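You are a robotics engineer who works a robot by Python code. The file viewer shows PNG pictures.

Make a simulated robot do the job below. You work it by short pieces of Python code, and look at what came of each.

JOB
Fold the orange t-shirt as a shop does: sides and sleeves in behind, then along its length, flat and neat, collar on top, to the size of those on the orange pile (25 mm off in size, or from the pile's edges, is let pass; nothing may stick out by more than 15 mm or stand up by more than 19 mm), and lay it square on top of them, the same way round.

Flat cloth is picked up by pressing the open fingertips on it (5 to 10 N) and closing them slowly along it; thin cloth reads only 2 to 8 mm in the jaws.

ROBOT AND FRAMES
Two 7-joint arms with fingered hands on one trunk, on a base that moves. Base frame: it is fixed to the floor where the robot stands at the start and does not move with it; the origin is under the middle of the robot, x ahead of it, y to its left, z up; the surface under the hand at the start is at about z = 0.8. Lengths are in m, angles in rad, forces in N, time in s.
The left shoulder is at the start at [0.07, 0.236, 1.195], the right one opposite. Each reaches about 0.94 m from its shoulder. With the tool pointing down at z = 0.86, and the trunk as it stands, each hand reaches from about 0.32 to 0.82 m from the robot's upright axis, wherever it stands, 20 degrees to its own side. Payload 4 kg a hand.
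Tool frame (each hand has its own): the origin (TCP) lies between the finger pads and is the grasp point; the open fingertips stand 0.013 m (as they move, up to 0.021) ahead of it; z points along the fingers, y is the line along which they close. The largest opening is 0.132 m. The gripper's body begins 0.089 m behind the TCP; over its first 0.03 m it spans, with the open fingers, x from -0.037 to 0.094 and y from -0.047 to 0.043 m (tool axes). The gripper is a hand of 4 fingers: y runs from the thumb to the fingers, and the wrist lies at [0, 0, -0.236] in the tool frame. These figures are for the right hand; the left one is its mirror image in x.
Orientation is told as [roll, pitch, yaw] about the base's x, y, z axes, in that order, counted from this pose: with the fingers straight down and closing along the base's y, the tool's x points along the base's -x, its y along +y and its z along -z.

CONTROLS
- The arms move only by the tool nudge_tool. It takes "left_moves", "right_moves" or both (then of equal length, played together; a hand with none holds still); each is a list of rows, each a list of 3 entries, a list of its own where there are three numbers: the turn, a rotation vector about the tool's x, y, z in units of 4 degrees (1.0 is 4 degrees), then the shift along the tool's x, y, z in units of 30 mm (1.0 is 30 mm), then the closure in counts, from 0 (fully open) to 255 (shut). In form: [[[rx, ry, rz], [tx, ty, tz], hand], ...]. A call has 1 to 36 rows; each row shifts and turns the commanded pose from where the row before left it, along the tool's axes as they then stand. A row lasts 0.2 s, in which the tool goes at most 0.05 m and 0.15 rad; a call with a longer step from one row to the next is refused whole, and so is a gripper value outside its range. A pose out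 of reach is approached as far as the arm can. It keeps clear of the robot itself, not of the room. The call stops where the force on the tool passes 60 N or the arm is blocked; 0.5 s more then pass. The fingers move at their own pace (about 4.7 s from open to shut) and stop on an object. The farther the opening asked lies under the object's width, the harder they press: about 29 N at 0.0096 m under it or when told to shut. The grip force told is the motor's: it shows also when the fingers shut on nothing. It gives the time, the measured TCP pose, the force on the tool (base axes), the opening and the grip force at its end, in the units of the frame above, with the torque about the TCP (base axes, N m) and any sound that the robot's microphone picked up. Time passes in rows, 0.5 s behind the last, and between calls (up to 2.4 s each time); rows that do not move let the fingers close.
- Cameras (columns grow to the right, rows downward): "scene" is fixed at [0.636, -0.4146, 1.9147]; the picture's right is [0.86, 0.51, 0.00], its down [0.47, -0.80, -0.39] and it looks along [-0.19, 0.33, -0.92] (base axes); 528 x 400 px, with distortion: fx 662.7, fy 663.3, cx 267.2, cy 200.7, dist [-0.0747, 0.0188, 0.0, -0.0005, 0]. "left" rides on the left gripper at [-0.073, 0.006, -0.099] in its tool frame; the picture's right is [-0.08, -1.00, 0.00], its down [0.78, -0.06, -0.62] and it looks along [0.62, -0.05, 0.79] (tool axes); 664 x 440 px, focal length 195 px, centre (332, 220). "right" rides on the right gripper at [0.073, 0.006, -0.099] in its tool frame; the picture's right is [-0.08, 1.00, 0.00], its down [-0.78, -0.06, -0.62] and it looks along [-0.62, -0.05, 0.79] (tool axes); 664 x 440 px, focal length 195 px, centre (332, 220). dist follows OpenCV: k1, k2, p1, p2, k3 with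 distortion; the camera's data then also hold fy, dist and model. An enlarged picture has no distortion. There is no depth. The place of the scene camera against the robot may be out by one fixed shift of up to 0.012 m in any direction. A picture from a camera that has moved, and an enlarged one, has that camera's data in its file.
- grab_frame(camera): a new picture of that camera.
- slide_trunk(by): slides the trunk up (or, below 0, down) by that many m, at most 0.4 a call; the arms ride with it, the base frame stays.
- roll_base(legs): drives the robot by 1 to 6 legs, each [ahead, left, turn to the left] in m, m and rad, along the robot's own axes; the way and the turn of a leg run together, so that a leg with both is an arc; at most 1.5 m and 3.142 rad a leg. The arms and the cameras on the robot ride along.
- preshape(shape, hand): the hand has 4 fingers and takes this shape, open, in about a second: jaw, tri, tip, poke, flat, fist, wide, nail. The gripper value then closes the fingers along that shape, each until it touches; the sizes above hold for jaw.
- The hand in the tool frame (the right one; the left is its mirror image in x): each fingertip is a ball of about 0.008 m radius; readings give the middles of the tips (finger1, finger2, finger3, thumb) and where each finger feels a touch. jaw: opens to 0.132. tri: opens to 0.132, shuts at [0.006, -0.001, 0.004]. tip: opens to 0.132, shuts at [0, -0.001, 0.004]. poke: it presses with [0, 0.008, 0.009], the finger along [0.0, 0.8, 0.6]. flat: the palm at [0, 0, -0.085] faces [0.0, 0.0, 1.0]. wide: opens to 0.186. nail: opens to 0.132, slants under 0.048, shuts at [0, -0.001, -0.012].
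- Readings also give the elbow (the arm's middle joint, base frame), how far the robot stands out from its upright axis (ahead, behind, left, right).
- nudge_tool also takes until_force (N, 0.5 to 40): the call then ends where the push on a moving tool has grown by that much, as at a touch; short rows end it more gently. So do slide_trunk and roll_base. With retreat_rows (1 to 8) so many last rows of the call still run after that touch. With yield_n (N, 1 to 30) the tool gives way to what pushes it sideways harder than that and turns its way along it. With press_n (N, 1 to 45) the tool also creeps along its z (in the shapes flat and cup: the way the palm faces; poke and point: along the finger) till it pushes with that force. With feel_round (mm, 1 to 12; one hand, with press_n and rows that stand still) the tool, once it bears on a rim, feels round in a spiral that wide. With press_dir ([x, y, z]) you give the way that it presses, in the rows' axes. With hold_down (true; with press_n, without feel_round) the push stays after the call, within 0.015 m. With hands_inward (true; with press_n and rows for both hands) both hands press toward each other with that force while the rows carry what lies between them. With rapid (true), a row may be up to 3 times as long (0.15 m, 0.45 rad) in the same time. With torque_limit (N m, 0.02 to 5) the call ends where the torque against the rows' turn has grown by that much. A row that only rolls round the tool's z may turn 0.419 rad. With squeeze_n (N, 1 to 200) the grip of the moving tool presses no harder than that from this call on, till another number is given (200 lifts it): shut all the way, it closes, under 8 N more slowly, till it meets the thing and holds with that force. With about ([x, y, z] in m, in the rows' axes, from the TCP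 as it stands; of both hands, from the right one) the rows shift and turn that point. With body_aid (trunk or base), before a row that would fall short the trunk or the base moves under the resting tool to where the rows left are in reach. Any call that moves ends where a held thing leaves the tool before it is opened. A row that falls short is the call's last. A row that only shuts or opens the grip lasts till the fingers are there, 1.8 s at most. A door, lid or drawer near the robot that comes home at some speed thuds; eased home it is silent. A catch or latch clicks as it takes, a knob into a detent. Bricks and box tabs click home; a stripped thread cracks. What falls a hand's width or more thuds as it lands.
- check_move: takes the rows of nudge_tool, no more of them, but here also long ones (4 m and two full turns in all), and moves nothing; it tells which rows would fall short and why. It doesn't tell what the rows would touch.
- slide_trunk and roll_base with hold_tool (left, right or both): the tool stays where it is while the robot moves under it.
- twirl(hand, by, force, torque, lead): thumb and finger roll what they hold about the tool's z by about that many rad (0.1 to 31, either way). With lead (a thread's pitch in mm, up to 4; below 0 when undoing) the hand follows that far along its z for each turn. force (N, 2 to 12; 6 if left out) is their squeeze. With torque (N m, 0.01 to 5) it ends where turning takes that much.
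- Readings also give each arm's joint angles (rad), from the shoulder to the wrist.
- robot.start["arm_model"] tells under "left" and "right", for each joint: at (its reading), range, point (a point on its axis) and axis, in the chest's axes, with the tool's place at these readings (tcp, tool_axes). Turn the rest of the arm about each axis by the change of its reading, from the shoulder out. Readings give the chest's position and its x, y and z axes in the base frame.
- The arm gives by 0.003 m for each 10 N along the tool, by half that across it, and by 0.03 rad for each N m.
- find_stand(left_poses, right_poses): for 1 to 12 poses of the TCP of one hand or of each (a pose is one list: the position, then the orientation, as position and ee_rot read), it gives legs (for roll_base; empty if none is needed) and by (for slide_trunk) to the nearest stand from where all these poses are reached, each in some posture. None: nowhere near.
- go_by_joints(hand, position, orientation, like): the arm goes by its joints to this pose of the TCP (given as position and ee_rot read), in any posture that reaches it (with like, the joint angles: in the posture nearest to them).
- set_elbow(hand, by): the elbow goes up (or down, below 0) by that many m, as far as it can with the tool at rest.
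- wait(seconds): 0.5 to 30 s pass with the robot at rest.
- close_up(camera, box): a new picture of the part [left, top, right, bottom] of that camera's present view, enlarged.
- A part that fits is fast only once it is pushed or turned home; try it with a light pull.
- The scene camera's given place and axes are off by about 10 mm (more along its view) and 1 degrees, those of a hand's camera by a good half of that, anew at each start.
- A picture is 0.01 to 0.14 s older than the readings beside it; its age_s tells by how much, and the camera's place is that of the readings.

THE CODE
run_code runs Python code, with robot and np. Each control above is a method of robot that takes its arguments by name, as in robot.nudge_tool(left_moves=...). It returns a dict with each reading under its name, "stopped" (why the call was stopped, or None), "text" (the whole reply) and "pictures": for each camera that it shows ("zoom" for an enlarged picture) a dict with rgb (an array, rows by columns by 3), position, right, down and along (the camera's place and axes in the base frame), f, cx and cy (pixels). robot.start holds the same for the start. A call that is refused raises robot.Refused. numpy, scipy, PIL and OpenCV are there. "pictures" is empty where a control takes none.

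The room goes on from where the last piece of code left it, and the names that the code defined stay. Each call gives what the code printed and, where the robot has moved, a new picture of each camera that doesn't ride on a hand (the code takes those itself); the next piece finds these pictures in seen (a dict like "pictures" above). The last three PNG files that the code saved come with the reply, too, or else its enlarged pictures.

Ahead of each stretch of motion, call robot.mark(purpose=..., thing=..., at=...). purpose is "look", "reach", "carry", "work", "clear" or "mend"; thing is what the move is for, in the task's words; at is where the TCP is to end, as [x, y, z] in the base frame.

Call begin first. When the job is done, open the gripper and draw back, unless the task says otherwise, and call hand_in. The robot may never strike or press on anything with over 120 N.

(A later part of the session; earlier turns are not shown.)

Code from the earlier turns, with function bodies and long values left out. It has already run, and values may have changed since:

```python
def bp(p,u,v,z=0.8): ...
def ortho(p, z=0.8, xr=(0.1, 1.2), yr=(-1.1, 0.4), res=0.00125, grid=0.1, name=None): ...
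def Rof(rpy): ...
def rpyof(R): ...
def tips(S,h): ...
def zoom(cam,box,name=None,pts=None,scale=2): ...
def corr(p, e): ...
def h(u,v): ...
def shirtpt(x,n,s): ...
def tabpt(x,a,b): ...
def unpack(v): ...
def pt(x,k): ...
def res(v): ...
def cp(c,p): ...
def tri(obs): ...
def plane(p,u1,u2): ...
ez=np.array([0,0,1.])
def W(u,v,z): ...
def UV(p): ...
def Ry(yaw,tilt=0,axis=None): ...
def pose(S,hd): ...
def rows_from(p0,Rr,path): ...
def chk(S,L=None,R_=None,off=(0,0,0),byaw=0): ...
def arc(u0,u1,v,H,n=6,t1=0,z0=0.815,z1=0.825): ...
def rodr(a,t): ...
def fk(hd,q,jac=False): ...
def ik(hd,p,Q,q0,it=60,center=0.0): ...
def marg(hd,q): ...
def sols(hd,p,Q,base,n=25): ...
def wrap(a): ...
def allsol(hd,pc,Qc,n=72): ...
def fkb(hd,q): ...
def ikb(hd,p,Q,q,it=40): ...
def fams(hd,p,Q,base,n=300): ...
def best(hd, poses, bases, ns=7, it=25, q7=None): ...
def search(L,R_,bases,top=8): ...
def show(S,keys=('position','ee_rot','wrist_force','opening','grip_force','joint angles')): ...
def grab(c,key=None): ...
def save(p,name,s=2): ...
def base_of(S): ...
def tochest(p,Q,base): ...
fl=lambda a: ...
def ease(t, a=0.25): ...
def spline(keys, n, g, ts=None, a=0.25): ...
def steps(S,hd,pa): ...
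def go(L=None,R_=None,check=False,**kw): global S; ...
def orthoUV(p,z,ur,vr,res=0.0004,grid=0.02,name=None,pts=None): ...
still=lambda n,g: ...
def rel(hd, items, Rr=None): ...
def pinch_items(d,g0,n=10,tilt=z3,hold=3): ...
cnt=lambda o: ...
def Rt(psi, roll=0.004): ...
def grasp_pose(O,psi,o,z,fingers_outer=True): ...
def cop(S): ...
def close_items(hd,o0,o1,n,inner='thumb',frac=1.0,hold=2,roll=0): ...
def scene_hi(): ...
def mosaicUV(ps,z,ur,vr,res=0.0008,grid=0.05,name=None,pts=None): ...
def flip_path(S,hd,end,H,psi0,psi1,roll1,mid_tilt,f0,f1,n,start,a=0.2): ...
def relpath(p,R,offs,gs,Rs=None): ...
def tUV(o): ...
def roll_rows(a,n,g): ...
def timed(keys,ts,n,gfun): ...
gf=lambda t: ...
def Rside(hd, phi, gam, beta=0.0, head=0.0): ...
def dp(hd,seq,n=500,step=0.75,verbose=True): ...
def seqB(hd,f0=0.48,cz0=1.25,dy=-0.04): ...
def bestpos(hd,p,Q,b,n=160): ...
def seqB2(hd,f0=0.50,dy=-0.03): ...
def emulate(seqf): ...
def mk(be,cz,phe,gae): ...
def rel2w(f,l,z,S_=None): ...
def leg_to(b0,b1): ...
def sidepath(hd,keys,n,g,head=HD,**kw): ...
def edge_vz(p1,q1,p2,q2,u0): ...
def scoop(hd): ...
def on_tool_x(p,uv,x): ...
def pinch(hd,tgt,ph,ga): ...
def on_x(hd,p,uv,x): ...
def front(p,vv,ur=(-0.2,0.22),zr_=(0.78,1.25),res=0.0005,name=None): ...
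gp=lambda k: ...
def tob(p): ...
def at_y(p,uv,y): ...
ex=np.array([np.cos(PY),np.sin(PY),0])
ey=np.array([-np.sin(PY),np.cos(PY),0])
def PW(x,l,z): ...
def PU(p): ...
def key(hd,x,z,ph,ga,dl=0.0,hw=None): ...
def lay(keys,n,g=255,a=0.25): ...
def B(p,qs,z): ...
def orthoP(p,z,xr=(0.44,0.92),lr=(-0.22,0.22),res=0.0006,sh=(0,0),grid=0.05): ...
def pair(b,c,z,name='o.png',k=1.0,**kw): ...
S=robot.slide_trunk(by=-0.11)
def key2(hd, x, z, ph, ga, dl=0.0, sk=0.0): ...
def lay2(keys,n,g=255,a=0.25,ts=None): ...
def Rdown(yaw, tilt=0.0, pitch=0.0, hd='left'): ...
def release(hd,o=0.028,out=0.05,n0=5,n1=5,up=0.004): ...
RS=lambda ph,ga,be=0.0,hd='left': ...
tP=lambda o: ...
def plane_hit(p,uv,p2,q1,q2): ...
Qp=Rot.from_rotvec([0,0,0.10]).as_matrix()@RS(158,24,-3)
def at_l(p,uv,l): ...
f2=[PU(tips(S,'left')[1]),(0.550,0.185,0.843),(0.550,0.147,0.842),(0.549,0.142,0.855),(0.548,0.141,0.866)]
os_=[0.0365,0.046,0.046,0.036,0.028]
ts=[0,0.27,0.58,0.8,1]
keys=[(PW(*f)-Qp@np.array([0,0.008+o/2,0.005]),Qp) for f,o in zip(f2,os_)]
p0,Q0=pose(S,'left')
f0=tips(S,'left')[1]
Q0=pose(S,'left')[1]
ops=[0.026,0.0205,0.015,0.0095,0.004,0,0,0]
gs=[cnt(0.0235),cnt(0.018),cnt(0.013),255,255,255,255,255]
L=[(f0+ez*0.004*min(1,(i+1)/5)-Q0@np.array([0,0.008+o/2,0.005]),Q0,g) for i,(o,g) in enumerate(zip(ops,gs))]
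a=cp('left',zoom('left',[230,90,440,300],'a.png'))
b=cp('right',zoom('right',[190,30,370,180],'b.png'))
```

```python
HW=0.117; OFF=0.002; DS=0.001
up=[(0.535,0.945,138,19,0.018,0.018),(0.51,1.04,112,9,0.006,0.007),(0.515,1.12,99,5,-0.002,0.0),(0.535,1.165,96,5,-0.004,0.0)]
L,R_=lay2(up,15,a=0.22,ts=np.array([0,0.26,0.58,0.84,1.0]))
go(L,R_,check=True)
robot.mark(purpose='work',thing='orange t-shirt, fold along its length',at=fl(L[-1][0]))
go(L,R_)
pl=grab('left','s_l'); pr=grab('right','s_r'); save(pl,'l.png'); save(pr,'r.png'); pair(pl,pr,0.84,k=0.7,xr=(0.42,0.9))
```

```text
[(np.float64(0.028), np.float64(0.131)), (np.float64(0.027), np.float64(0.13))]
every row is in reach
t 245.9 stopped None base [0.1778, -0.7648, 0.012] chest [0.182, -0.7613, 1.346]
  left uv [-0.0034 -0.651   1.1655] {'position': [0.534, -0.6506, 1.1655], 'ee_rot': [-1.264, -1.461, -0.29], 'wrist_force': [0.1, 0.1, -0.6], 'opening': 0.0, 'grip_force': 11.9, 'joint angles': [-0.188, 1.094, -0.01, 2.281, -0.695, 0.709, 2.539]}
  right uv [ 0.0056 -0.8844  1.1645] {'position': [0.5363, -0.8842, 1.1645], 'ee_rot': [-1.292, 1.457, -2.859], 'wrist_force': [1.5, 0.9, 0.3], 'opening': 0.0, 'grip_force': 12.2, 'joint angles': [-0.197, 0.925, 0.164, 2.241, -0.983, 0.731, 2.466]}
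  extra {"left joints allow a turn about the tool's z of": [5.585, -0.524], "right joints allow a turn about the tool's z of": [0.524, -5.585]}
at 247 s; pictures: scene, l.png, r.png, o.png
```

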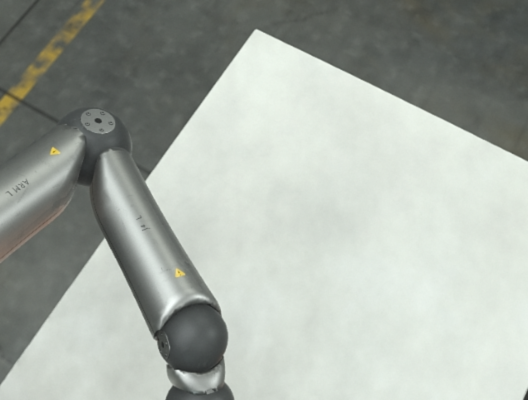

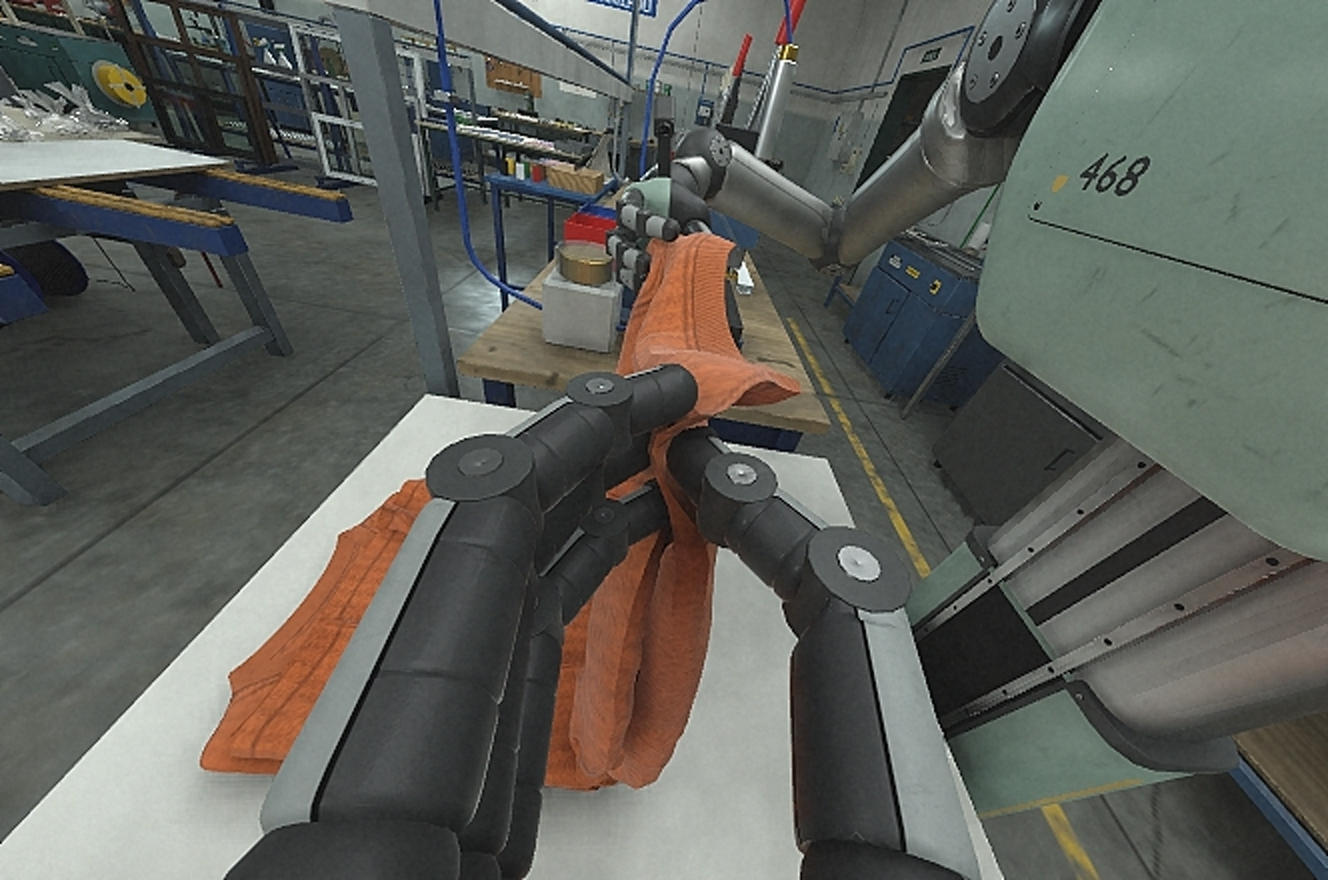

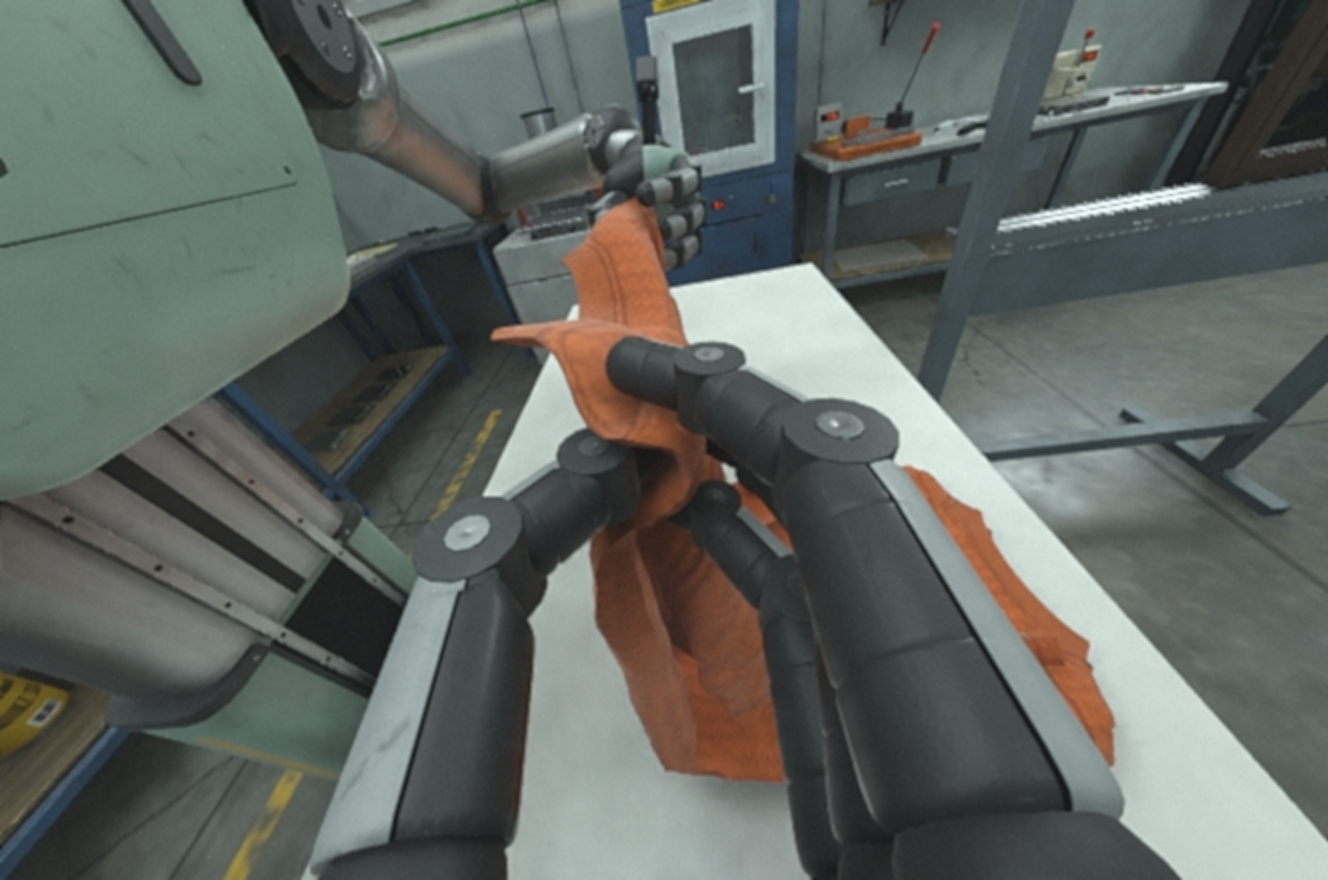

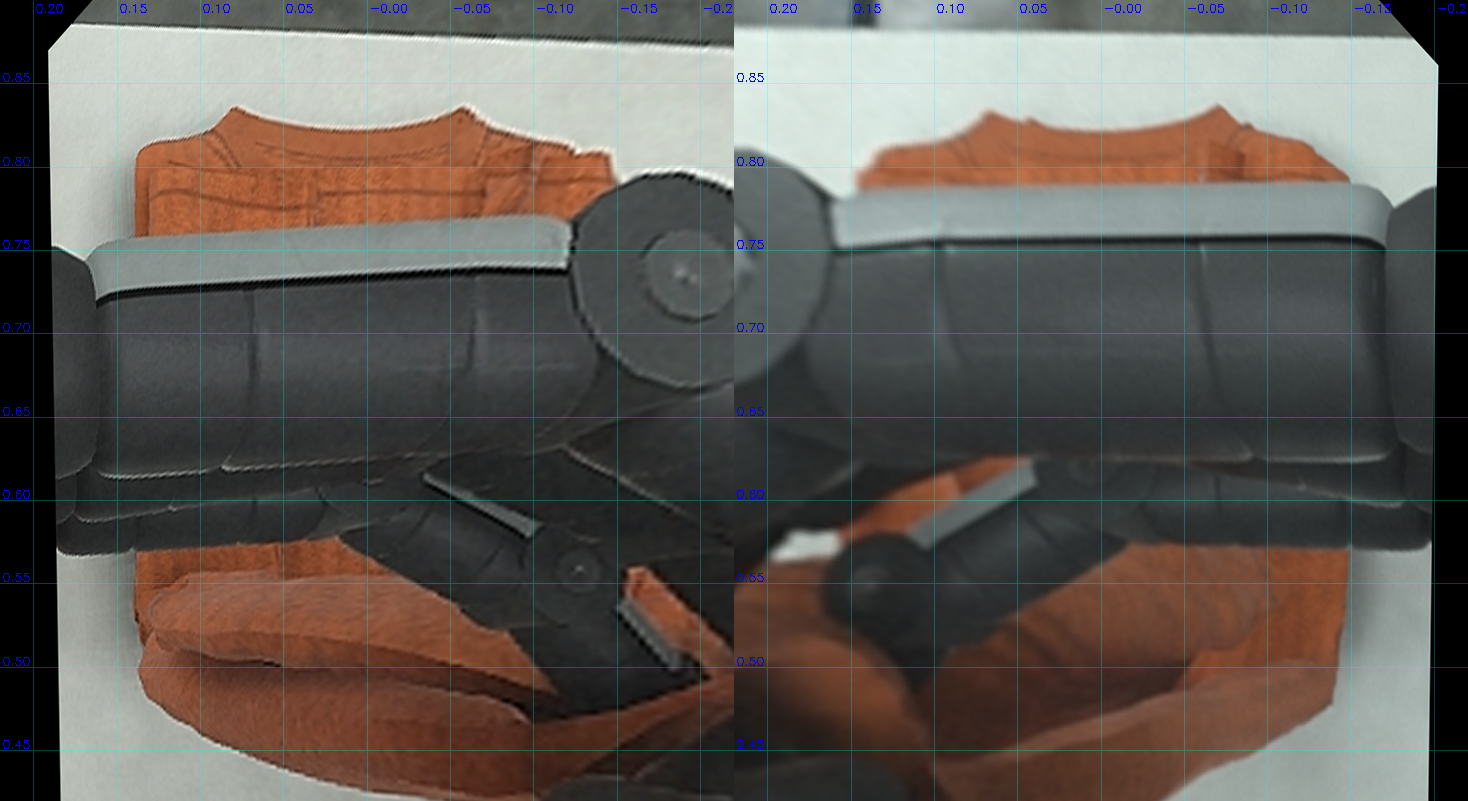

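```python
fw=[(0.60,1.112,104,5,-0.010,0.0),(0.68,1.034,118,8,-0.010,0.0),(0.745,0.964,136,15,-0.007,0.0)]
fin=[(0.785,0.915,153,22,-0.005,0.0),(0.805,0.888,166,26,-0.005,0.0)]
L,R_=lay2(fw+fin,24); go(L,R_,check=True)
L,R_=lay2(fw,15,a=0.22); go(L,R_,check=True)
robot.mark(purpose='work',thing='orange t-shirt, fold along its length',at=fl(L[-1][0]))
go(L,R_)
pl=grab('left','t_l'); pr=grab('right','t_r'); save(pl,'l.png'); save(pr,'r.png')
```

```text
[(np.float64(0.022), np.float64(0.109)), (np.float64(0.022), np.float64(0.109))]
every row is in reach
[(np.float64(0.025), np.float64(0.088)), (np.float64(0.025), np.float64(0.088))]
every row is in reach
t 251.3 stopped None base [0.1778, -0.7648, 0.012] chest [0.1848, -0.7613, 1.3451]
  left uv [ 0.2068 -0.643   0.9634] {'position': [0.7444, -0.6487, 0.9634], 'ee_rot': [-1.25, -0.75, -0.168], 'wrist_force': [0.1, 0.1, -0.5], 'opening': 0.0, 'grip_force': 11.6, 'joint angles': [0.675, 0.665, -0.761, 1.168, -1.15, 0.658, 2.567]}
  right uv [ 0.2168 -0.8776  0.9638] {'position': [0.7476, -0.8835, 0.9638], 'ee_rot': [-1.258, 0.761, -2.944], 'wrist_force': [1.3, 1.0, 0.2], 'opening': 0.0, 'grip_force': 12.4, 'joint angles': [0.71, 0.663, -0.763, 1.077, -1.241, 0.702, 2.466]}
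  extra {"left joints allow a turn about the tool's z of": [6.283, -0.524], "right joints allow a turn about the tool's z of": [0.524, -6.283]}
at 252 s; pictures: scene, l.png, r.png
```

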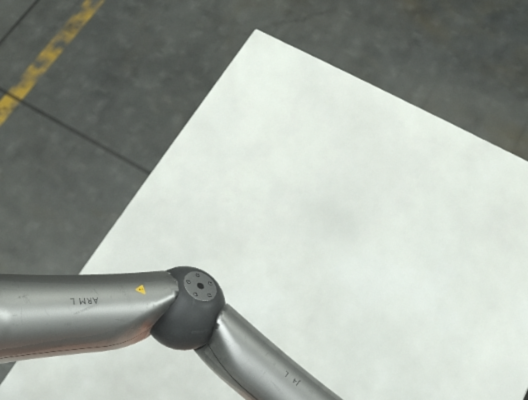

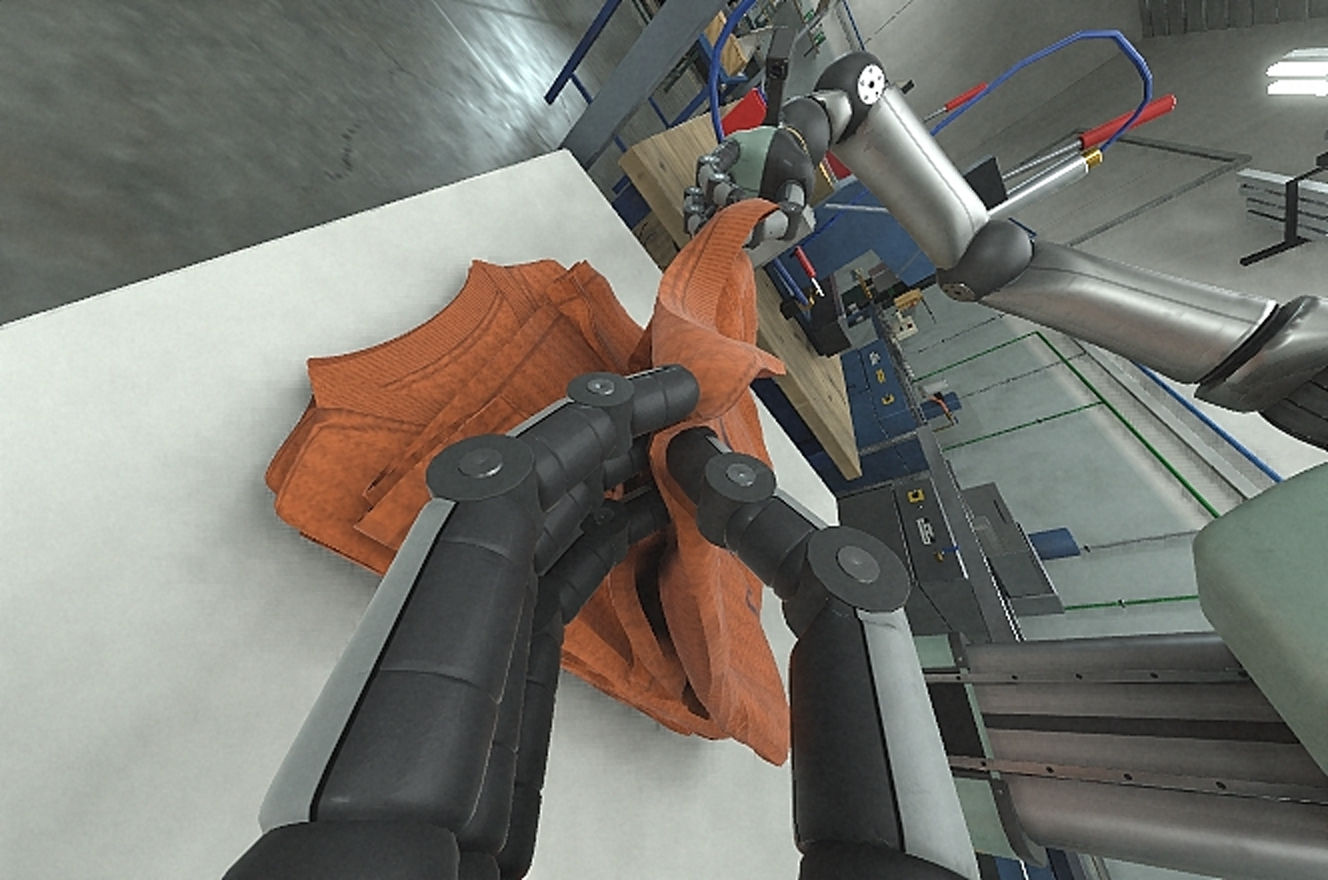

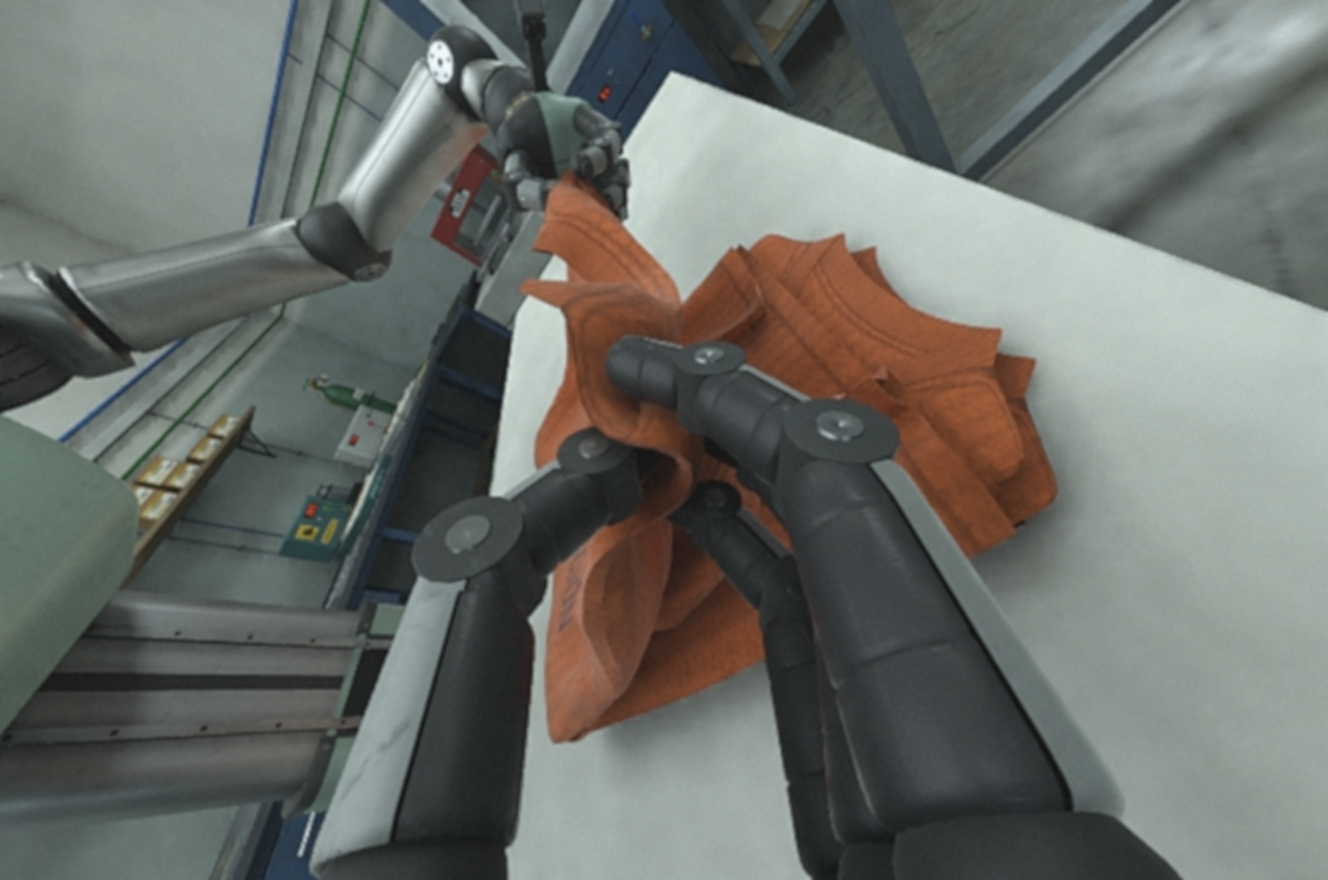

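```python
for z_ in(0.83,0.845,0.86): print(z_,'L fold',B(pl,[(782,765),(740,741),(700,738),(562,667)],z_),'R fold',B(pr,[(553,742),(580,738),(765,660)],z_),'hem L',B(pl,[(353,525)],z_),'hem R',B(pr,[(1015,532)],z_))
a=cp('left',zoom('left',[260,240,420,400],'a.png')); b=cp('right',zoom('right',[250,240,410,400],'b.png')); pair(pl,pr,0.85,k=0.4,xr=(0.42,0.9))
```

```text
0.83 L fold [(0.438, 0.136), (0.499, 0.135), (0.546, 0.145), (0.67, 0.143)] R fold [(0.443, -0.142), (0.483, -0.148), (0.665, -0.153)] hem L [(0.793, 0.13)] hem R [(0.795, -0.149)]
0.845 L fold [(0.465, 0.14), (0.522, 0.139), (0.565, 0.148), (0.68, 0.147)] R fold [(0.469, -0.147), (0.507, -0.152), (0.675, -0.157)] hem L [(0.794, 0.135)] hem R [(0.795, -0.153)]
0.86 L fold [(0.492, 0.145), (0.544, 0.143), (0.584, 0.151), (0.69, 0.15)] R fold [(0.496, -0.151), (0.53, -0.156), (0.685, -0.16)] hem L [(0.795, 0.139)] hem R [(0.796, -0.157)]
at 252 s; pictures: a.png, b.png, o.png
```

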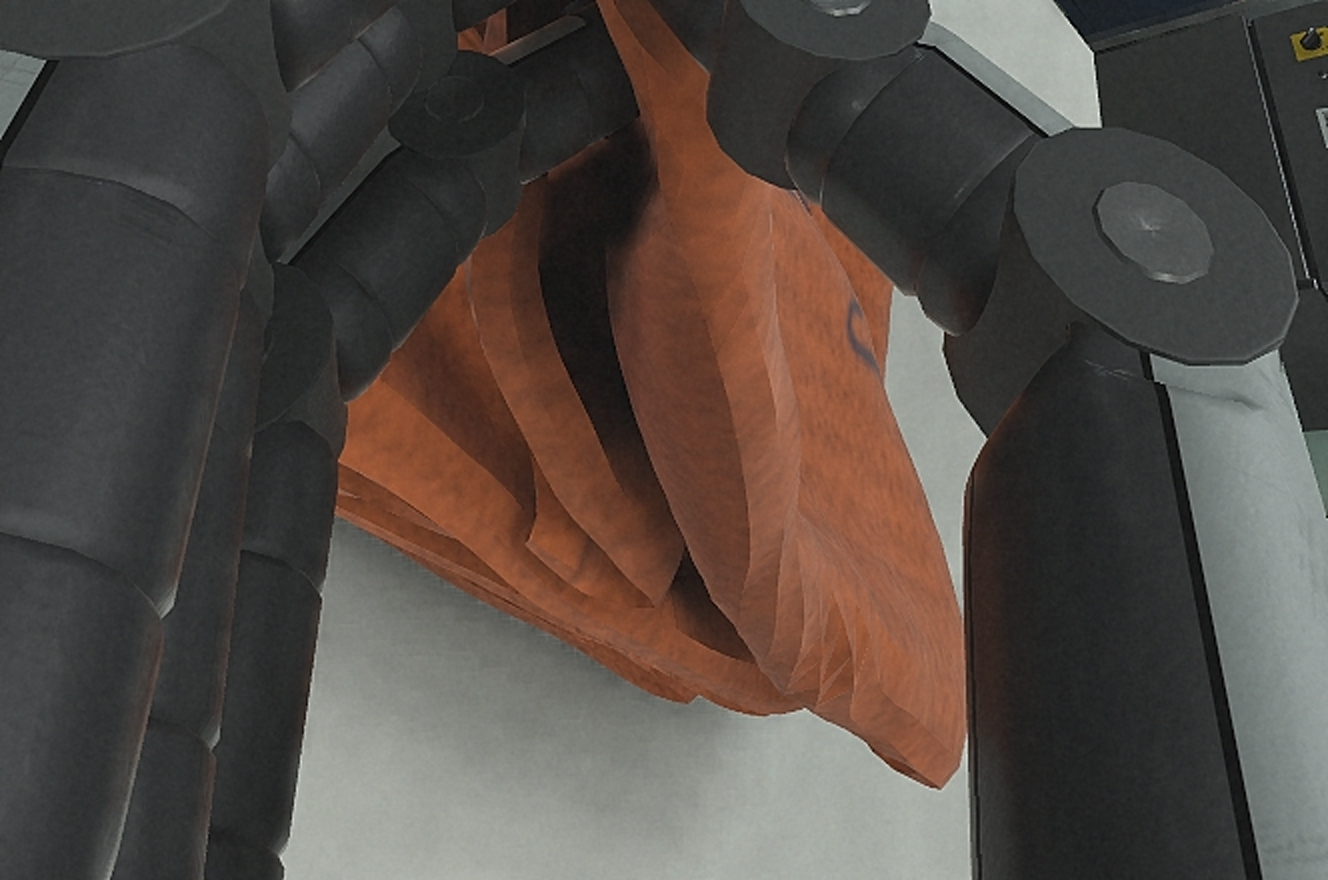

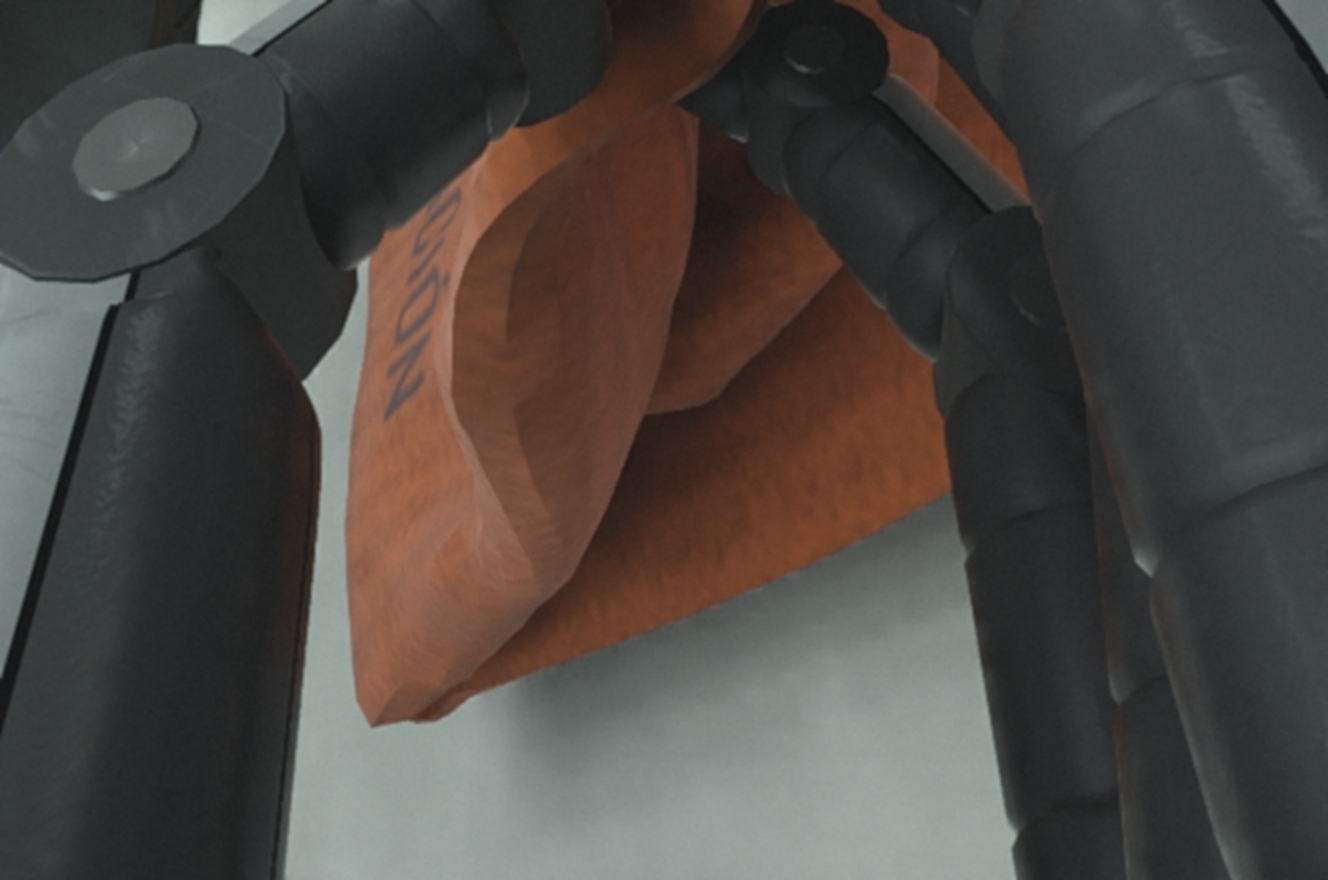

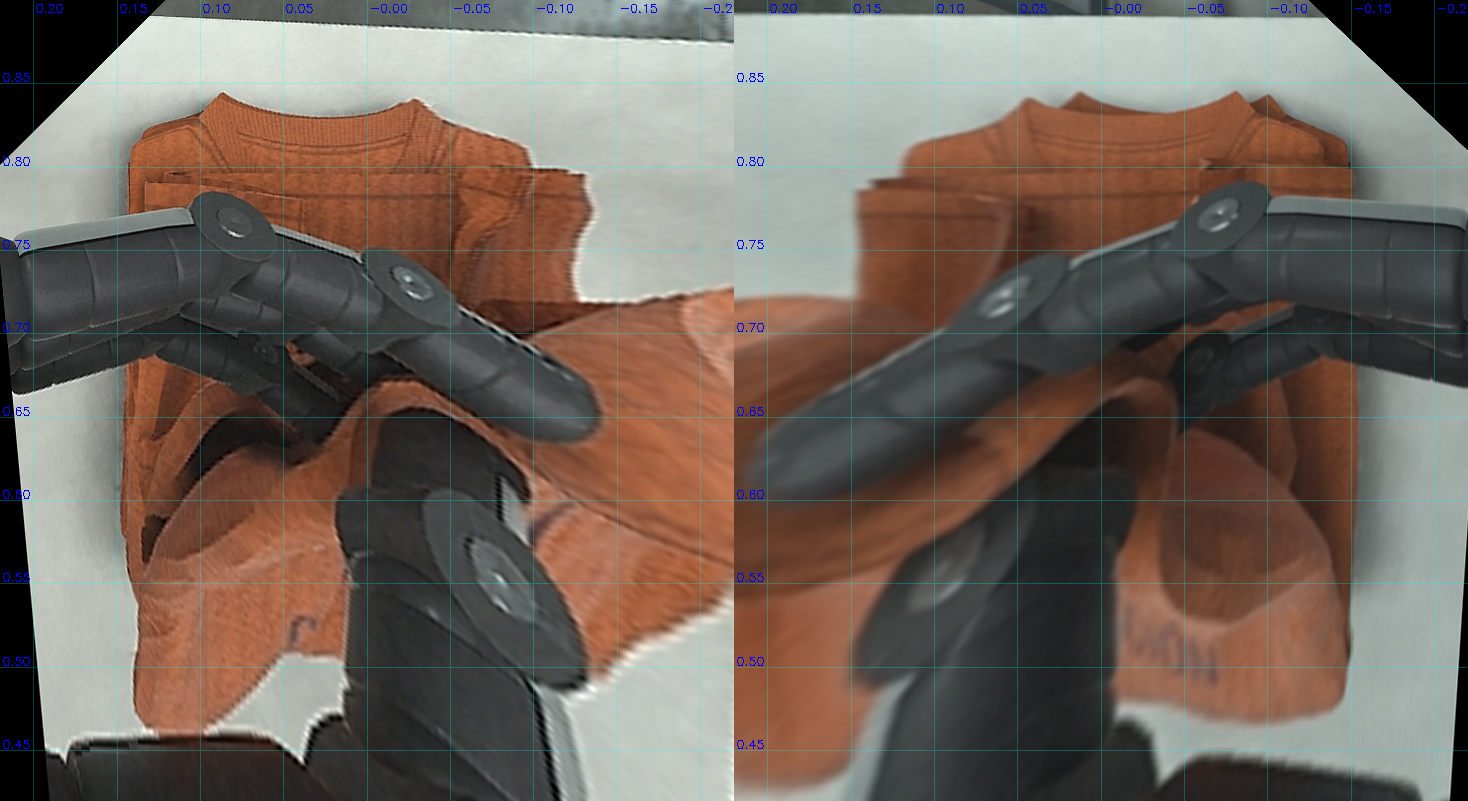

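```python
fin=[(0.785,0.917,153,21,-0.004,0.0),(0.804,0.888,168,25,-0.004,0.0)]
L,R_=lay2(fin,9,a=0.28); go(L,R_,check=True)
robot.mark(purpose='work',thing='orange t-shirt, fold along its length',at=fl(L[-1][0]))
go(L,R_)
pl=grab('left','u_l'); pr=grab('right','u_r'); save(pl,'l.png'); save(pr,'r.png'); cop(S)
```

```text
[(np.float64(0.015), np.float64(0.109)), (np.float64(0.015), np.float64(0.109))]
every row is in reach
t 254.4 stopped None base [0.1778, -0.7648, 0.012] chest [0.1856, -0.7614, 1.345]
  left uv [ 0.265  -0.639   0.8883] {'position': [0.8027, -0.6464, 0.8883], 'ee_rot': [-1.136, -0.215, -0.03], 'wrist_force': [-0.1, 0.1, -0.4], 'opening': 0.0, 'grip_force': 12.2, 'joint angles': [0.969, 0.396, -1.049, 0.503, -1.258, 0.682, 2.813]}
  right uv [ 0.2742 -0.8734  0.888 ] {'position': [0.8051, -0.881, 0.888], 'ee_rot': [-1.129, 0.213, -3.091], 'wrist_force': [1.0, 0.9, 0.3], 'opening': 0.0, 'grip_force': 12.6, 'joint angles': [1.005, 0.389, -1.122, 0.422, -1.285, 0.754, 2.768]}
  extra {"left joints allow a turn about the tool's z of": [6.283, -0.349], "right joints allow a turn about the tool's z of": [0.175, -6.283]}
left F tool [0.2 0.4 0.1] centre of pressure x,y(+ = fingers) [-0.06  -0.102] [[-0.0222, -0.0003, 0.0028], [-0.0005, 0.0103, 0.0071], [0.0238, 0.0011, 0.0048], [-0.0002, -0.0093, 0.0035]] {}
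right F tool [ 1.1 -0.4  0.7] centre of pressure x,y(+ = fingers) [-0.389  0.119] [[0.024, -0.0045, 0.0018], [-0.0002, 0.0132, 0.0072], [-0.0228, -0.0029, 0.0033], [0.0002, -0.0059, 0.0037]] {}
at 255 s; pictures: scene, l.png, r.png
```

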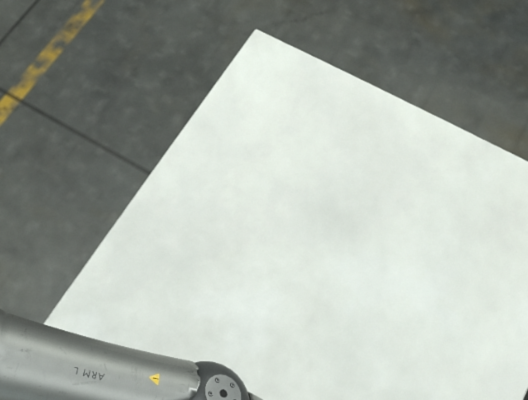

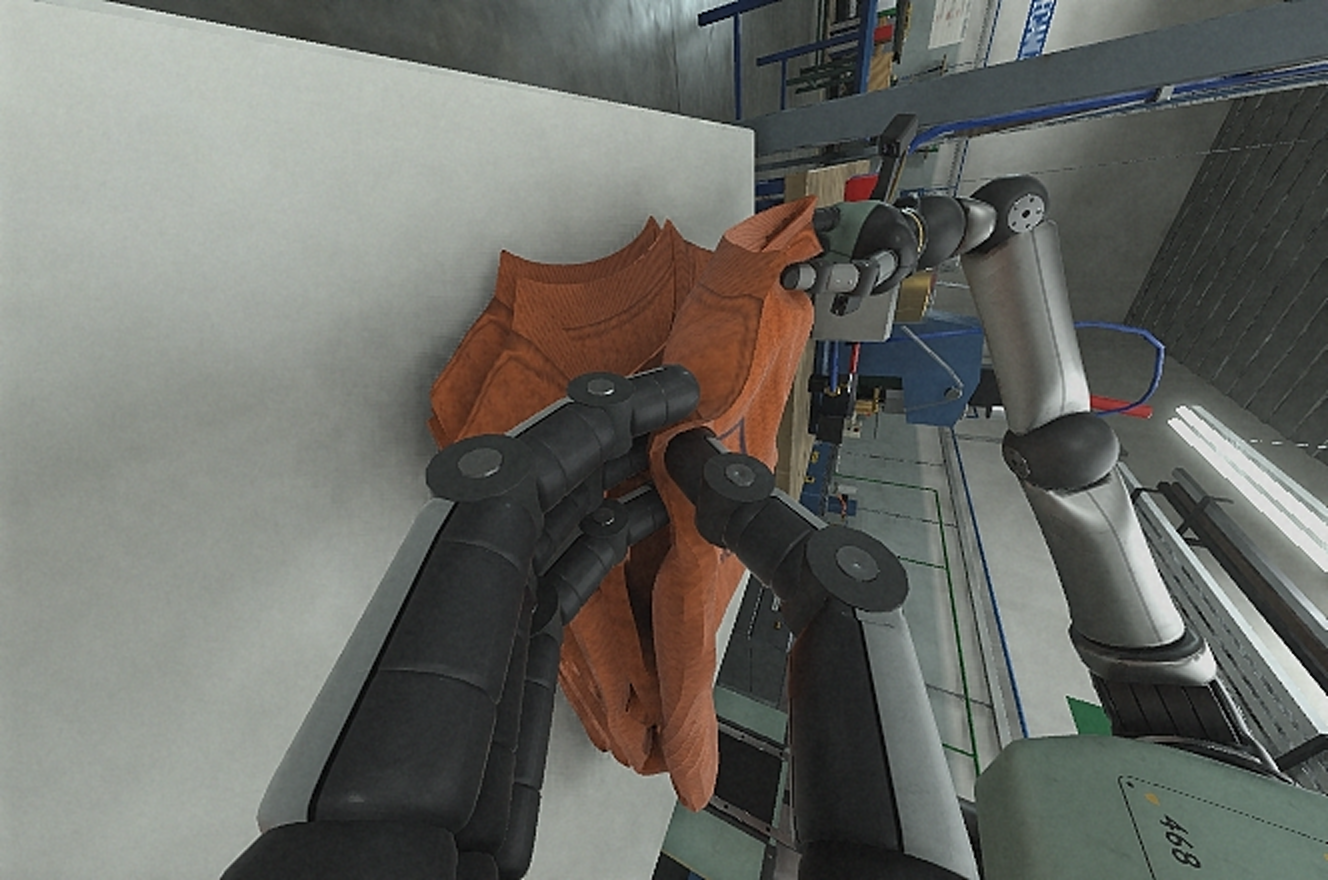

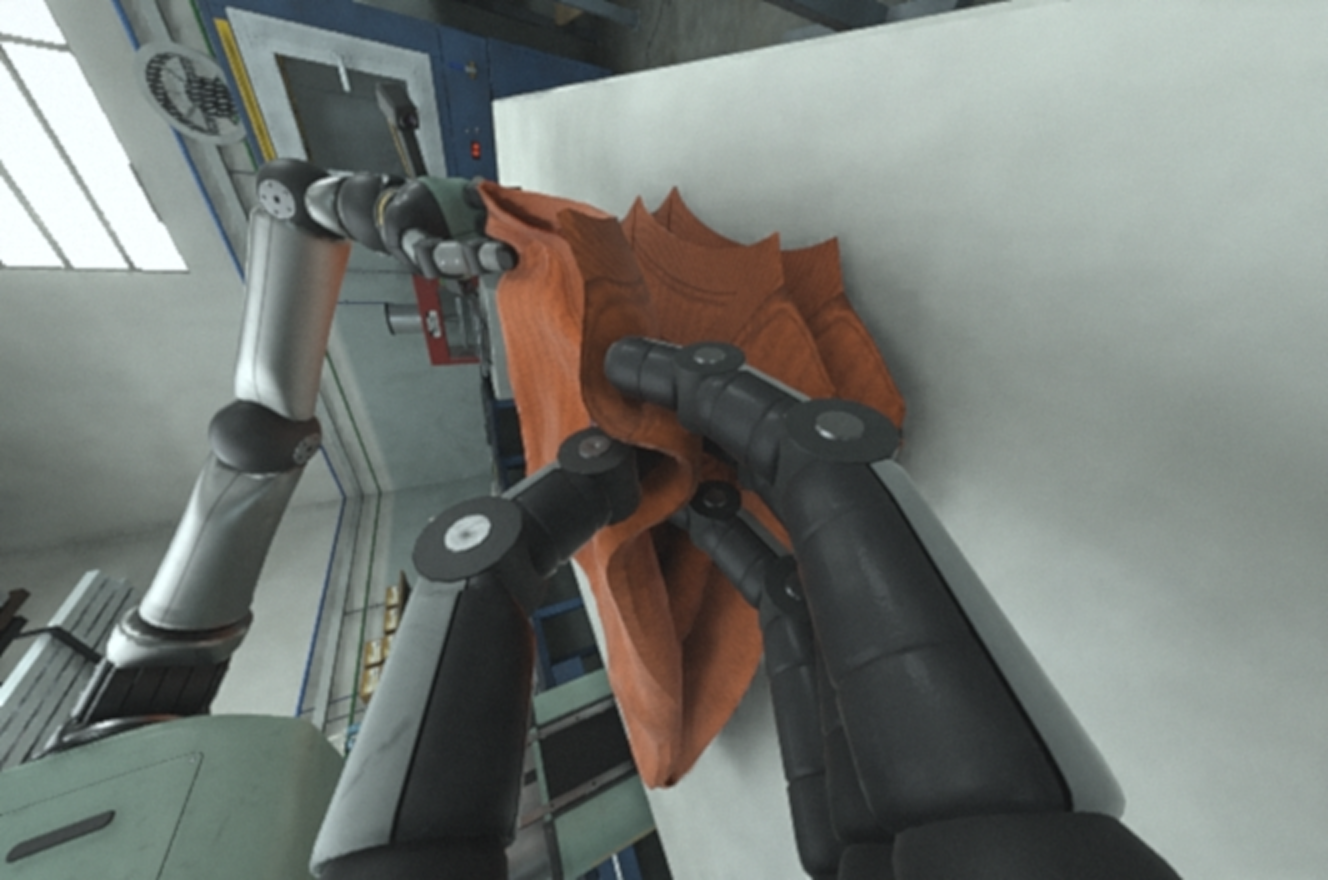

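```python
tl,tr=gp('t_l'),gp('t_r')
print('fold L',tP([(tl,h(782,765)),(pl,h(697,810))]),'fold R',tP([(tr,h(553,742)),(pr,h(655,787))]))
for z_ in(0.84,0.85,0.86,0.87,0.88): print(z_,B(pl,[(697,810)],z_),B(tl,[(782,765)],z_),B(pr,[(655,787)],z_),B(tr,[(553,742)],z_))
print('my tips',tP([(pl,h(815,196)),(pr,h(567,208))]),tP([(pl,h(730,232)),(pr,h(481,180))]))
print('pile tips',tP([(pl,h(517,282)),(pr,h(639,196))]),tP([(pl,h(668,221)),(pr,h(778,232))]),tP([(pl,h(502,250)),(pr,h(675,186))]),tP([(pl,h(653,216)),(pr,h(836,237))]))
print(PU(pl['position']),PU(pr['position']))
a=cp('left',zoom('left',[260,260,400,420],'a.png')); b=cp('right',zoom('right',[270,260,410,420],'b.png'))
```

```text
fold L (array([0.532 , 0.1476, 0.8824]), [array([-0.2, -3.2]), array([-0.8,  2.9])]) fold R (array([ 0.5079, -0.1503,  0.8666]), [array([ 0.1, -2.5]), array([0.8, 2.3])])
0.84 [(0.266, 0.105)] [(0.456, 0.139)] [(0.37, -0.127)] [(0.46, -0.145)]
0.85 [(0.329, 0.115)] [(0.474, 0.142)] [(0.422, -0.135)] [(0.478, -0.148)]
0.86 [(0.392, 0.124)] [(0.492, 0.145)] [(0.473, -0.142)] [(0.496, -0.151)]
0.87 [(0.454, 0.133)] [(0.509, 0.147)] [(0.525, -0.15)] [(0.514, -0.154)]
0.88 [(0.517, 0.142)] [(0.527, 0.15)] [(0.577, -0.158)] [(0.531, -0.157)]
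my tips (array([ 0.8539, -0.0642,  0.9037]), [array([-0.1, -0.3]), array([-0.3,  0.5])]) (array([0.8545, 0.0929, 0.9106]), [array([11.6, 18.8]), array([ 4. , -8.6])])
pile tips (array([0.8493, 0.0821, 0.8194]), [array([1.5, 2.9]), array([ 0.5, -1.8])]) (array([ 0.8509, -0.0601,  0.8162]), [array([-0.2, -0.9]), array([-0.6,  1.3])]) (array([0.8583, 0.0671, 0.8014]), [array([1.2, 2.8]), array([ 0.4, -1.9])]) (array([ 0.853 , -0.0747,  0.7987]), [array([-0.2, -0.7]), array([-0.5,  1.1])])
[0.8788 0.1958 0.9376] [ 0.871  -0.2023  0.9368]
at 255 s; pictures: a.png, b.png
```

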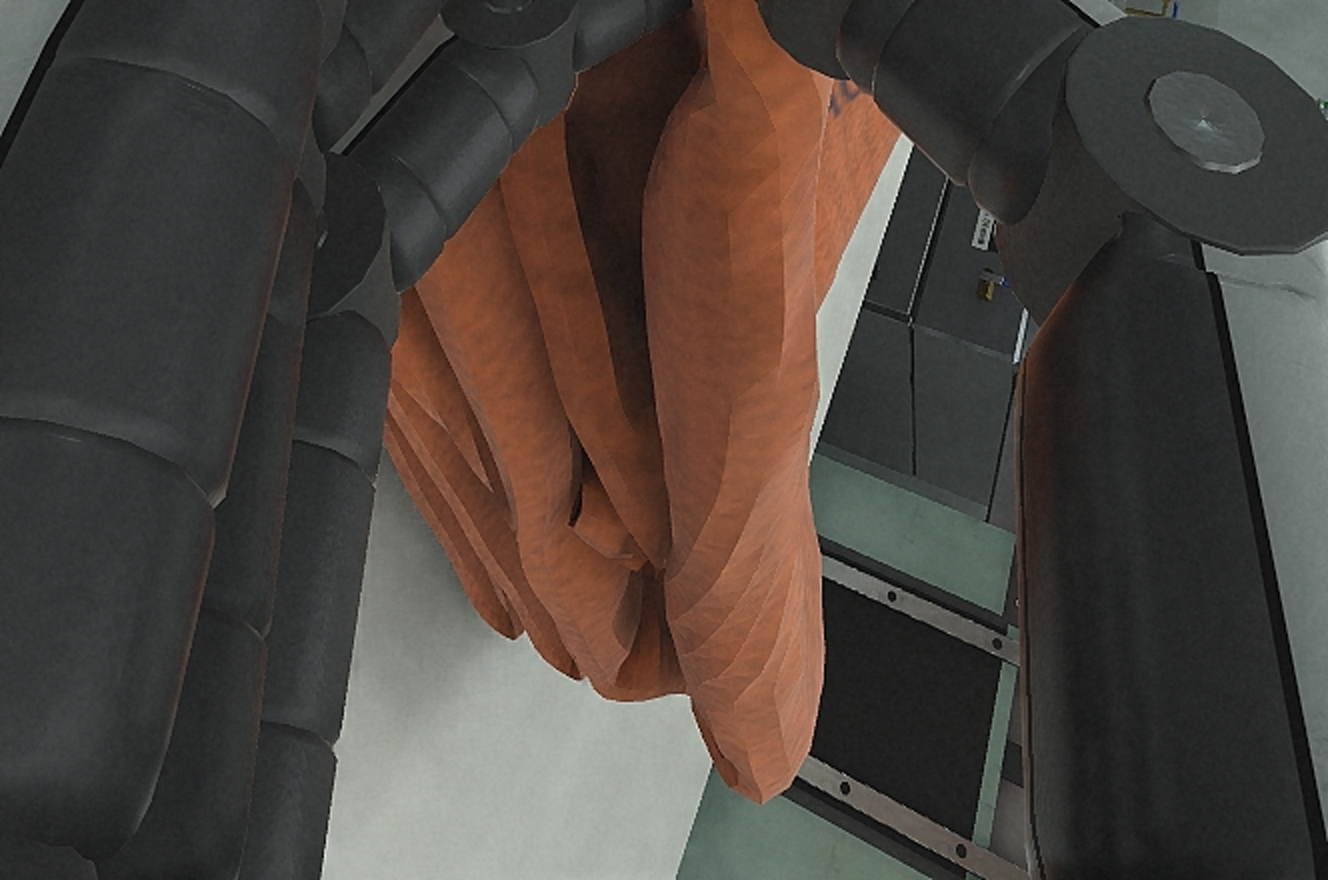

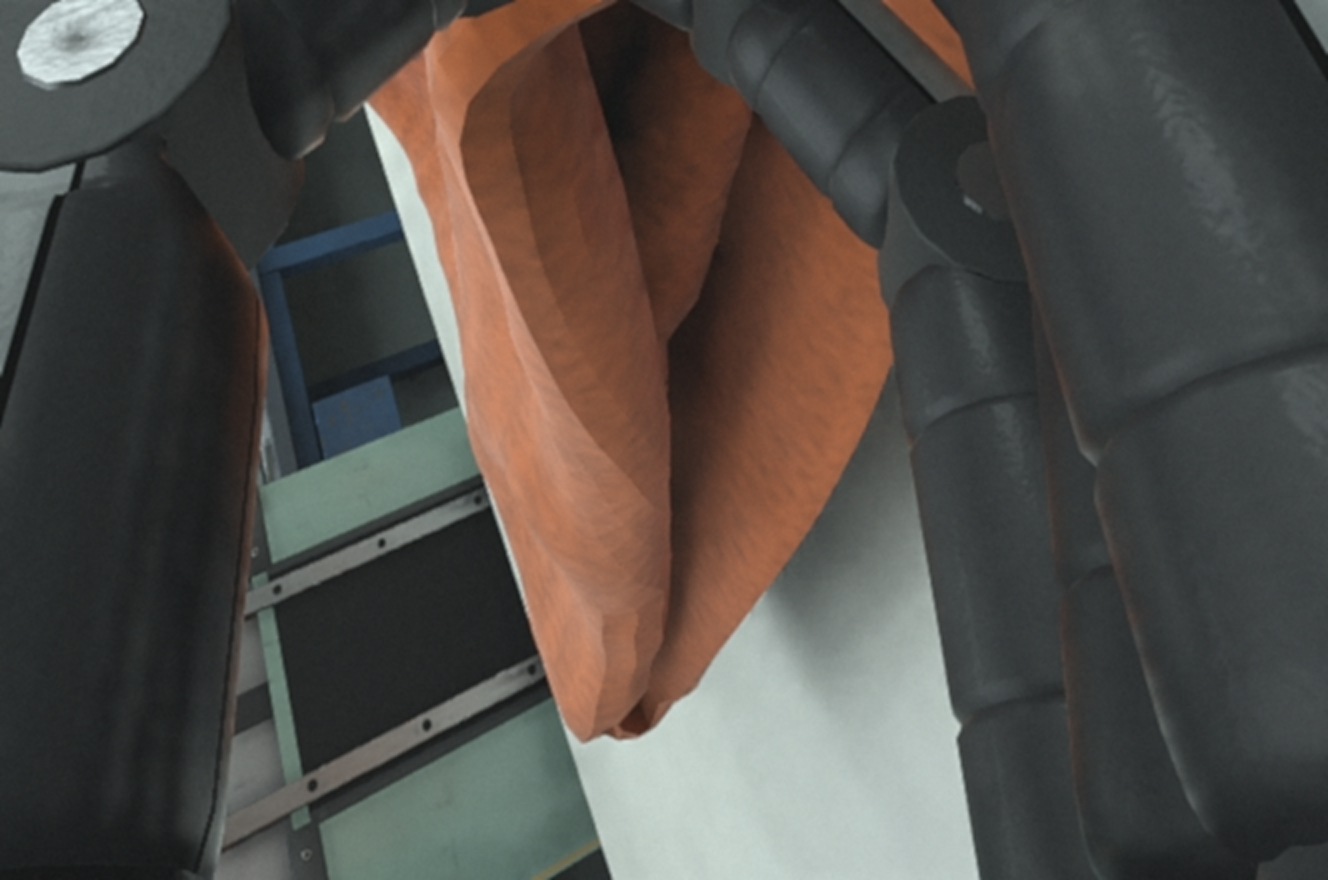

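```python
def rel_out(hd):
    s=1 if hd=='left' else -1; p0,Q0=pose(S,hd); o=0.03; pa=[]
    for i in range(1,6): pa.append((p0-Q0[:,1]*o/2*0.8*i/5-ez*0.007*i/5-ex*0.002*i/5,Q0,cnt(o)))
    p1=pa[-1][0]
    return pa+spline([(p1,Q0),(p1+s*ey*0.045-ez*0.002,Q0),(p1+s*ey*0.075+ez*0.02-ex*0.01,Q0)],7,cnt(o),a=0.3)
L,R_=rel_out('left'),rel_out('right'); go(L,R_,check=True)
robot.mark(purpose='clear',thing='orange t-shirt',at=fl(L[-1][0]))
go(L,R_)
pl=grab('left','v_l'); pr=grab('right','v_r'); a=cp('left',zoom('left',[190,90,450,400],'a.png')); b=cp('right',zoom('right',[220,70,480,380],'b.png'))
```

```text
[(np.float64(0.017), np.float64(0.0)), (np.float64(0.017), np.float64(0.0))]
every row is in reach
t 257.8 stopped None base [0.1778, -0.7648, 0.012] chest [0.1854, -0.7617, 1.3453]
  left uv [ 0.2469 -0.5698  0.9111] {'position': [0.7866, -0.5767, 0.9111], 'ee_rot': [-1.136, -0.213, -0.028], 'wrist_force': [-0.1, 0.2, -0.7], 'opening': 0.0304, 'grip_force': 0.0, 'joint angles': [0.967, 0.564, -1.073, 0.632, -1.311, 0.749, 2.815]}
  right uv [ 0.2624 -0.9445  0.9114] {'position': [0.7912, -0.9517, 0.9114], 'ee_rot': [-1.131, 0.211, -3.089], 'wrist_force': [1.6, 0.9, 0.6], 'opening': 0.0304, 'grip_force': 0.0, 'joint angles': [1.028, 0.548, -1.199, 0.531, -1.333, 0.855, 2.761]}
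  extra {"left joints allow a turn about the tool's z of": [6.283, -0.349], "right joints allow a turn about the tool's z of": [0.349, -6.283]}
at 258 s; pictures: scene, a.png, b.png
```

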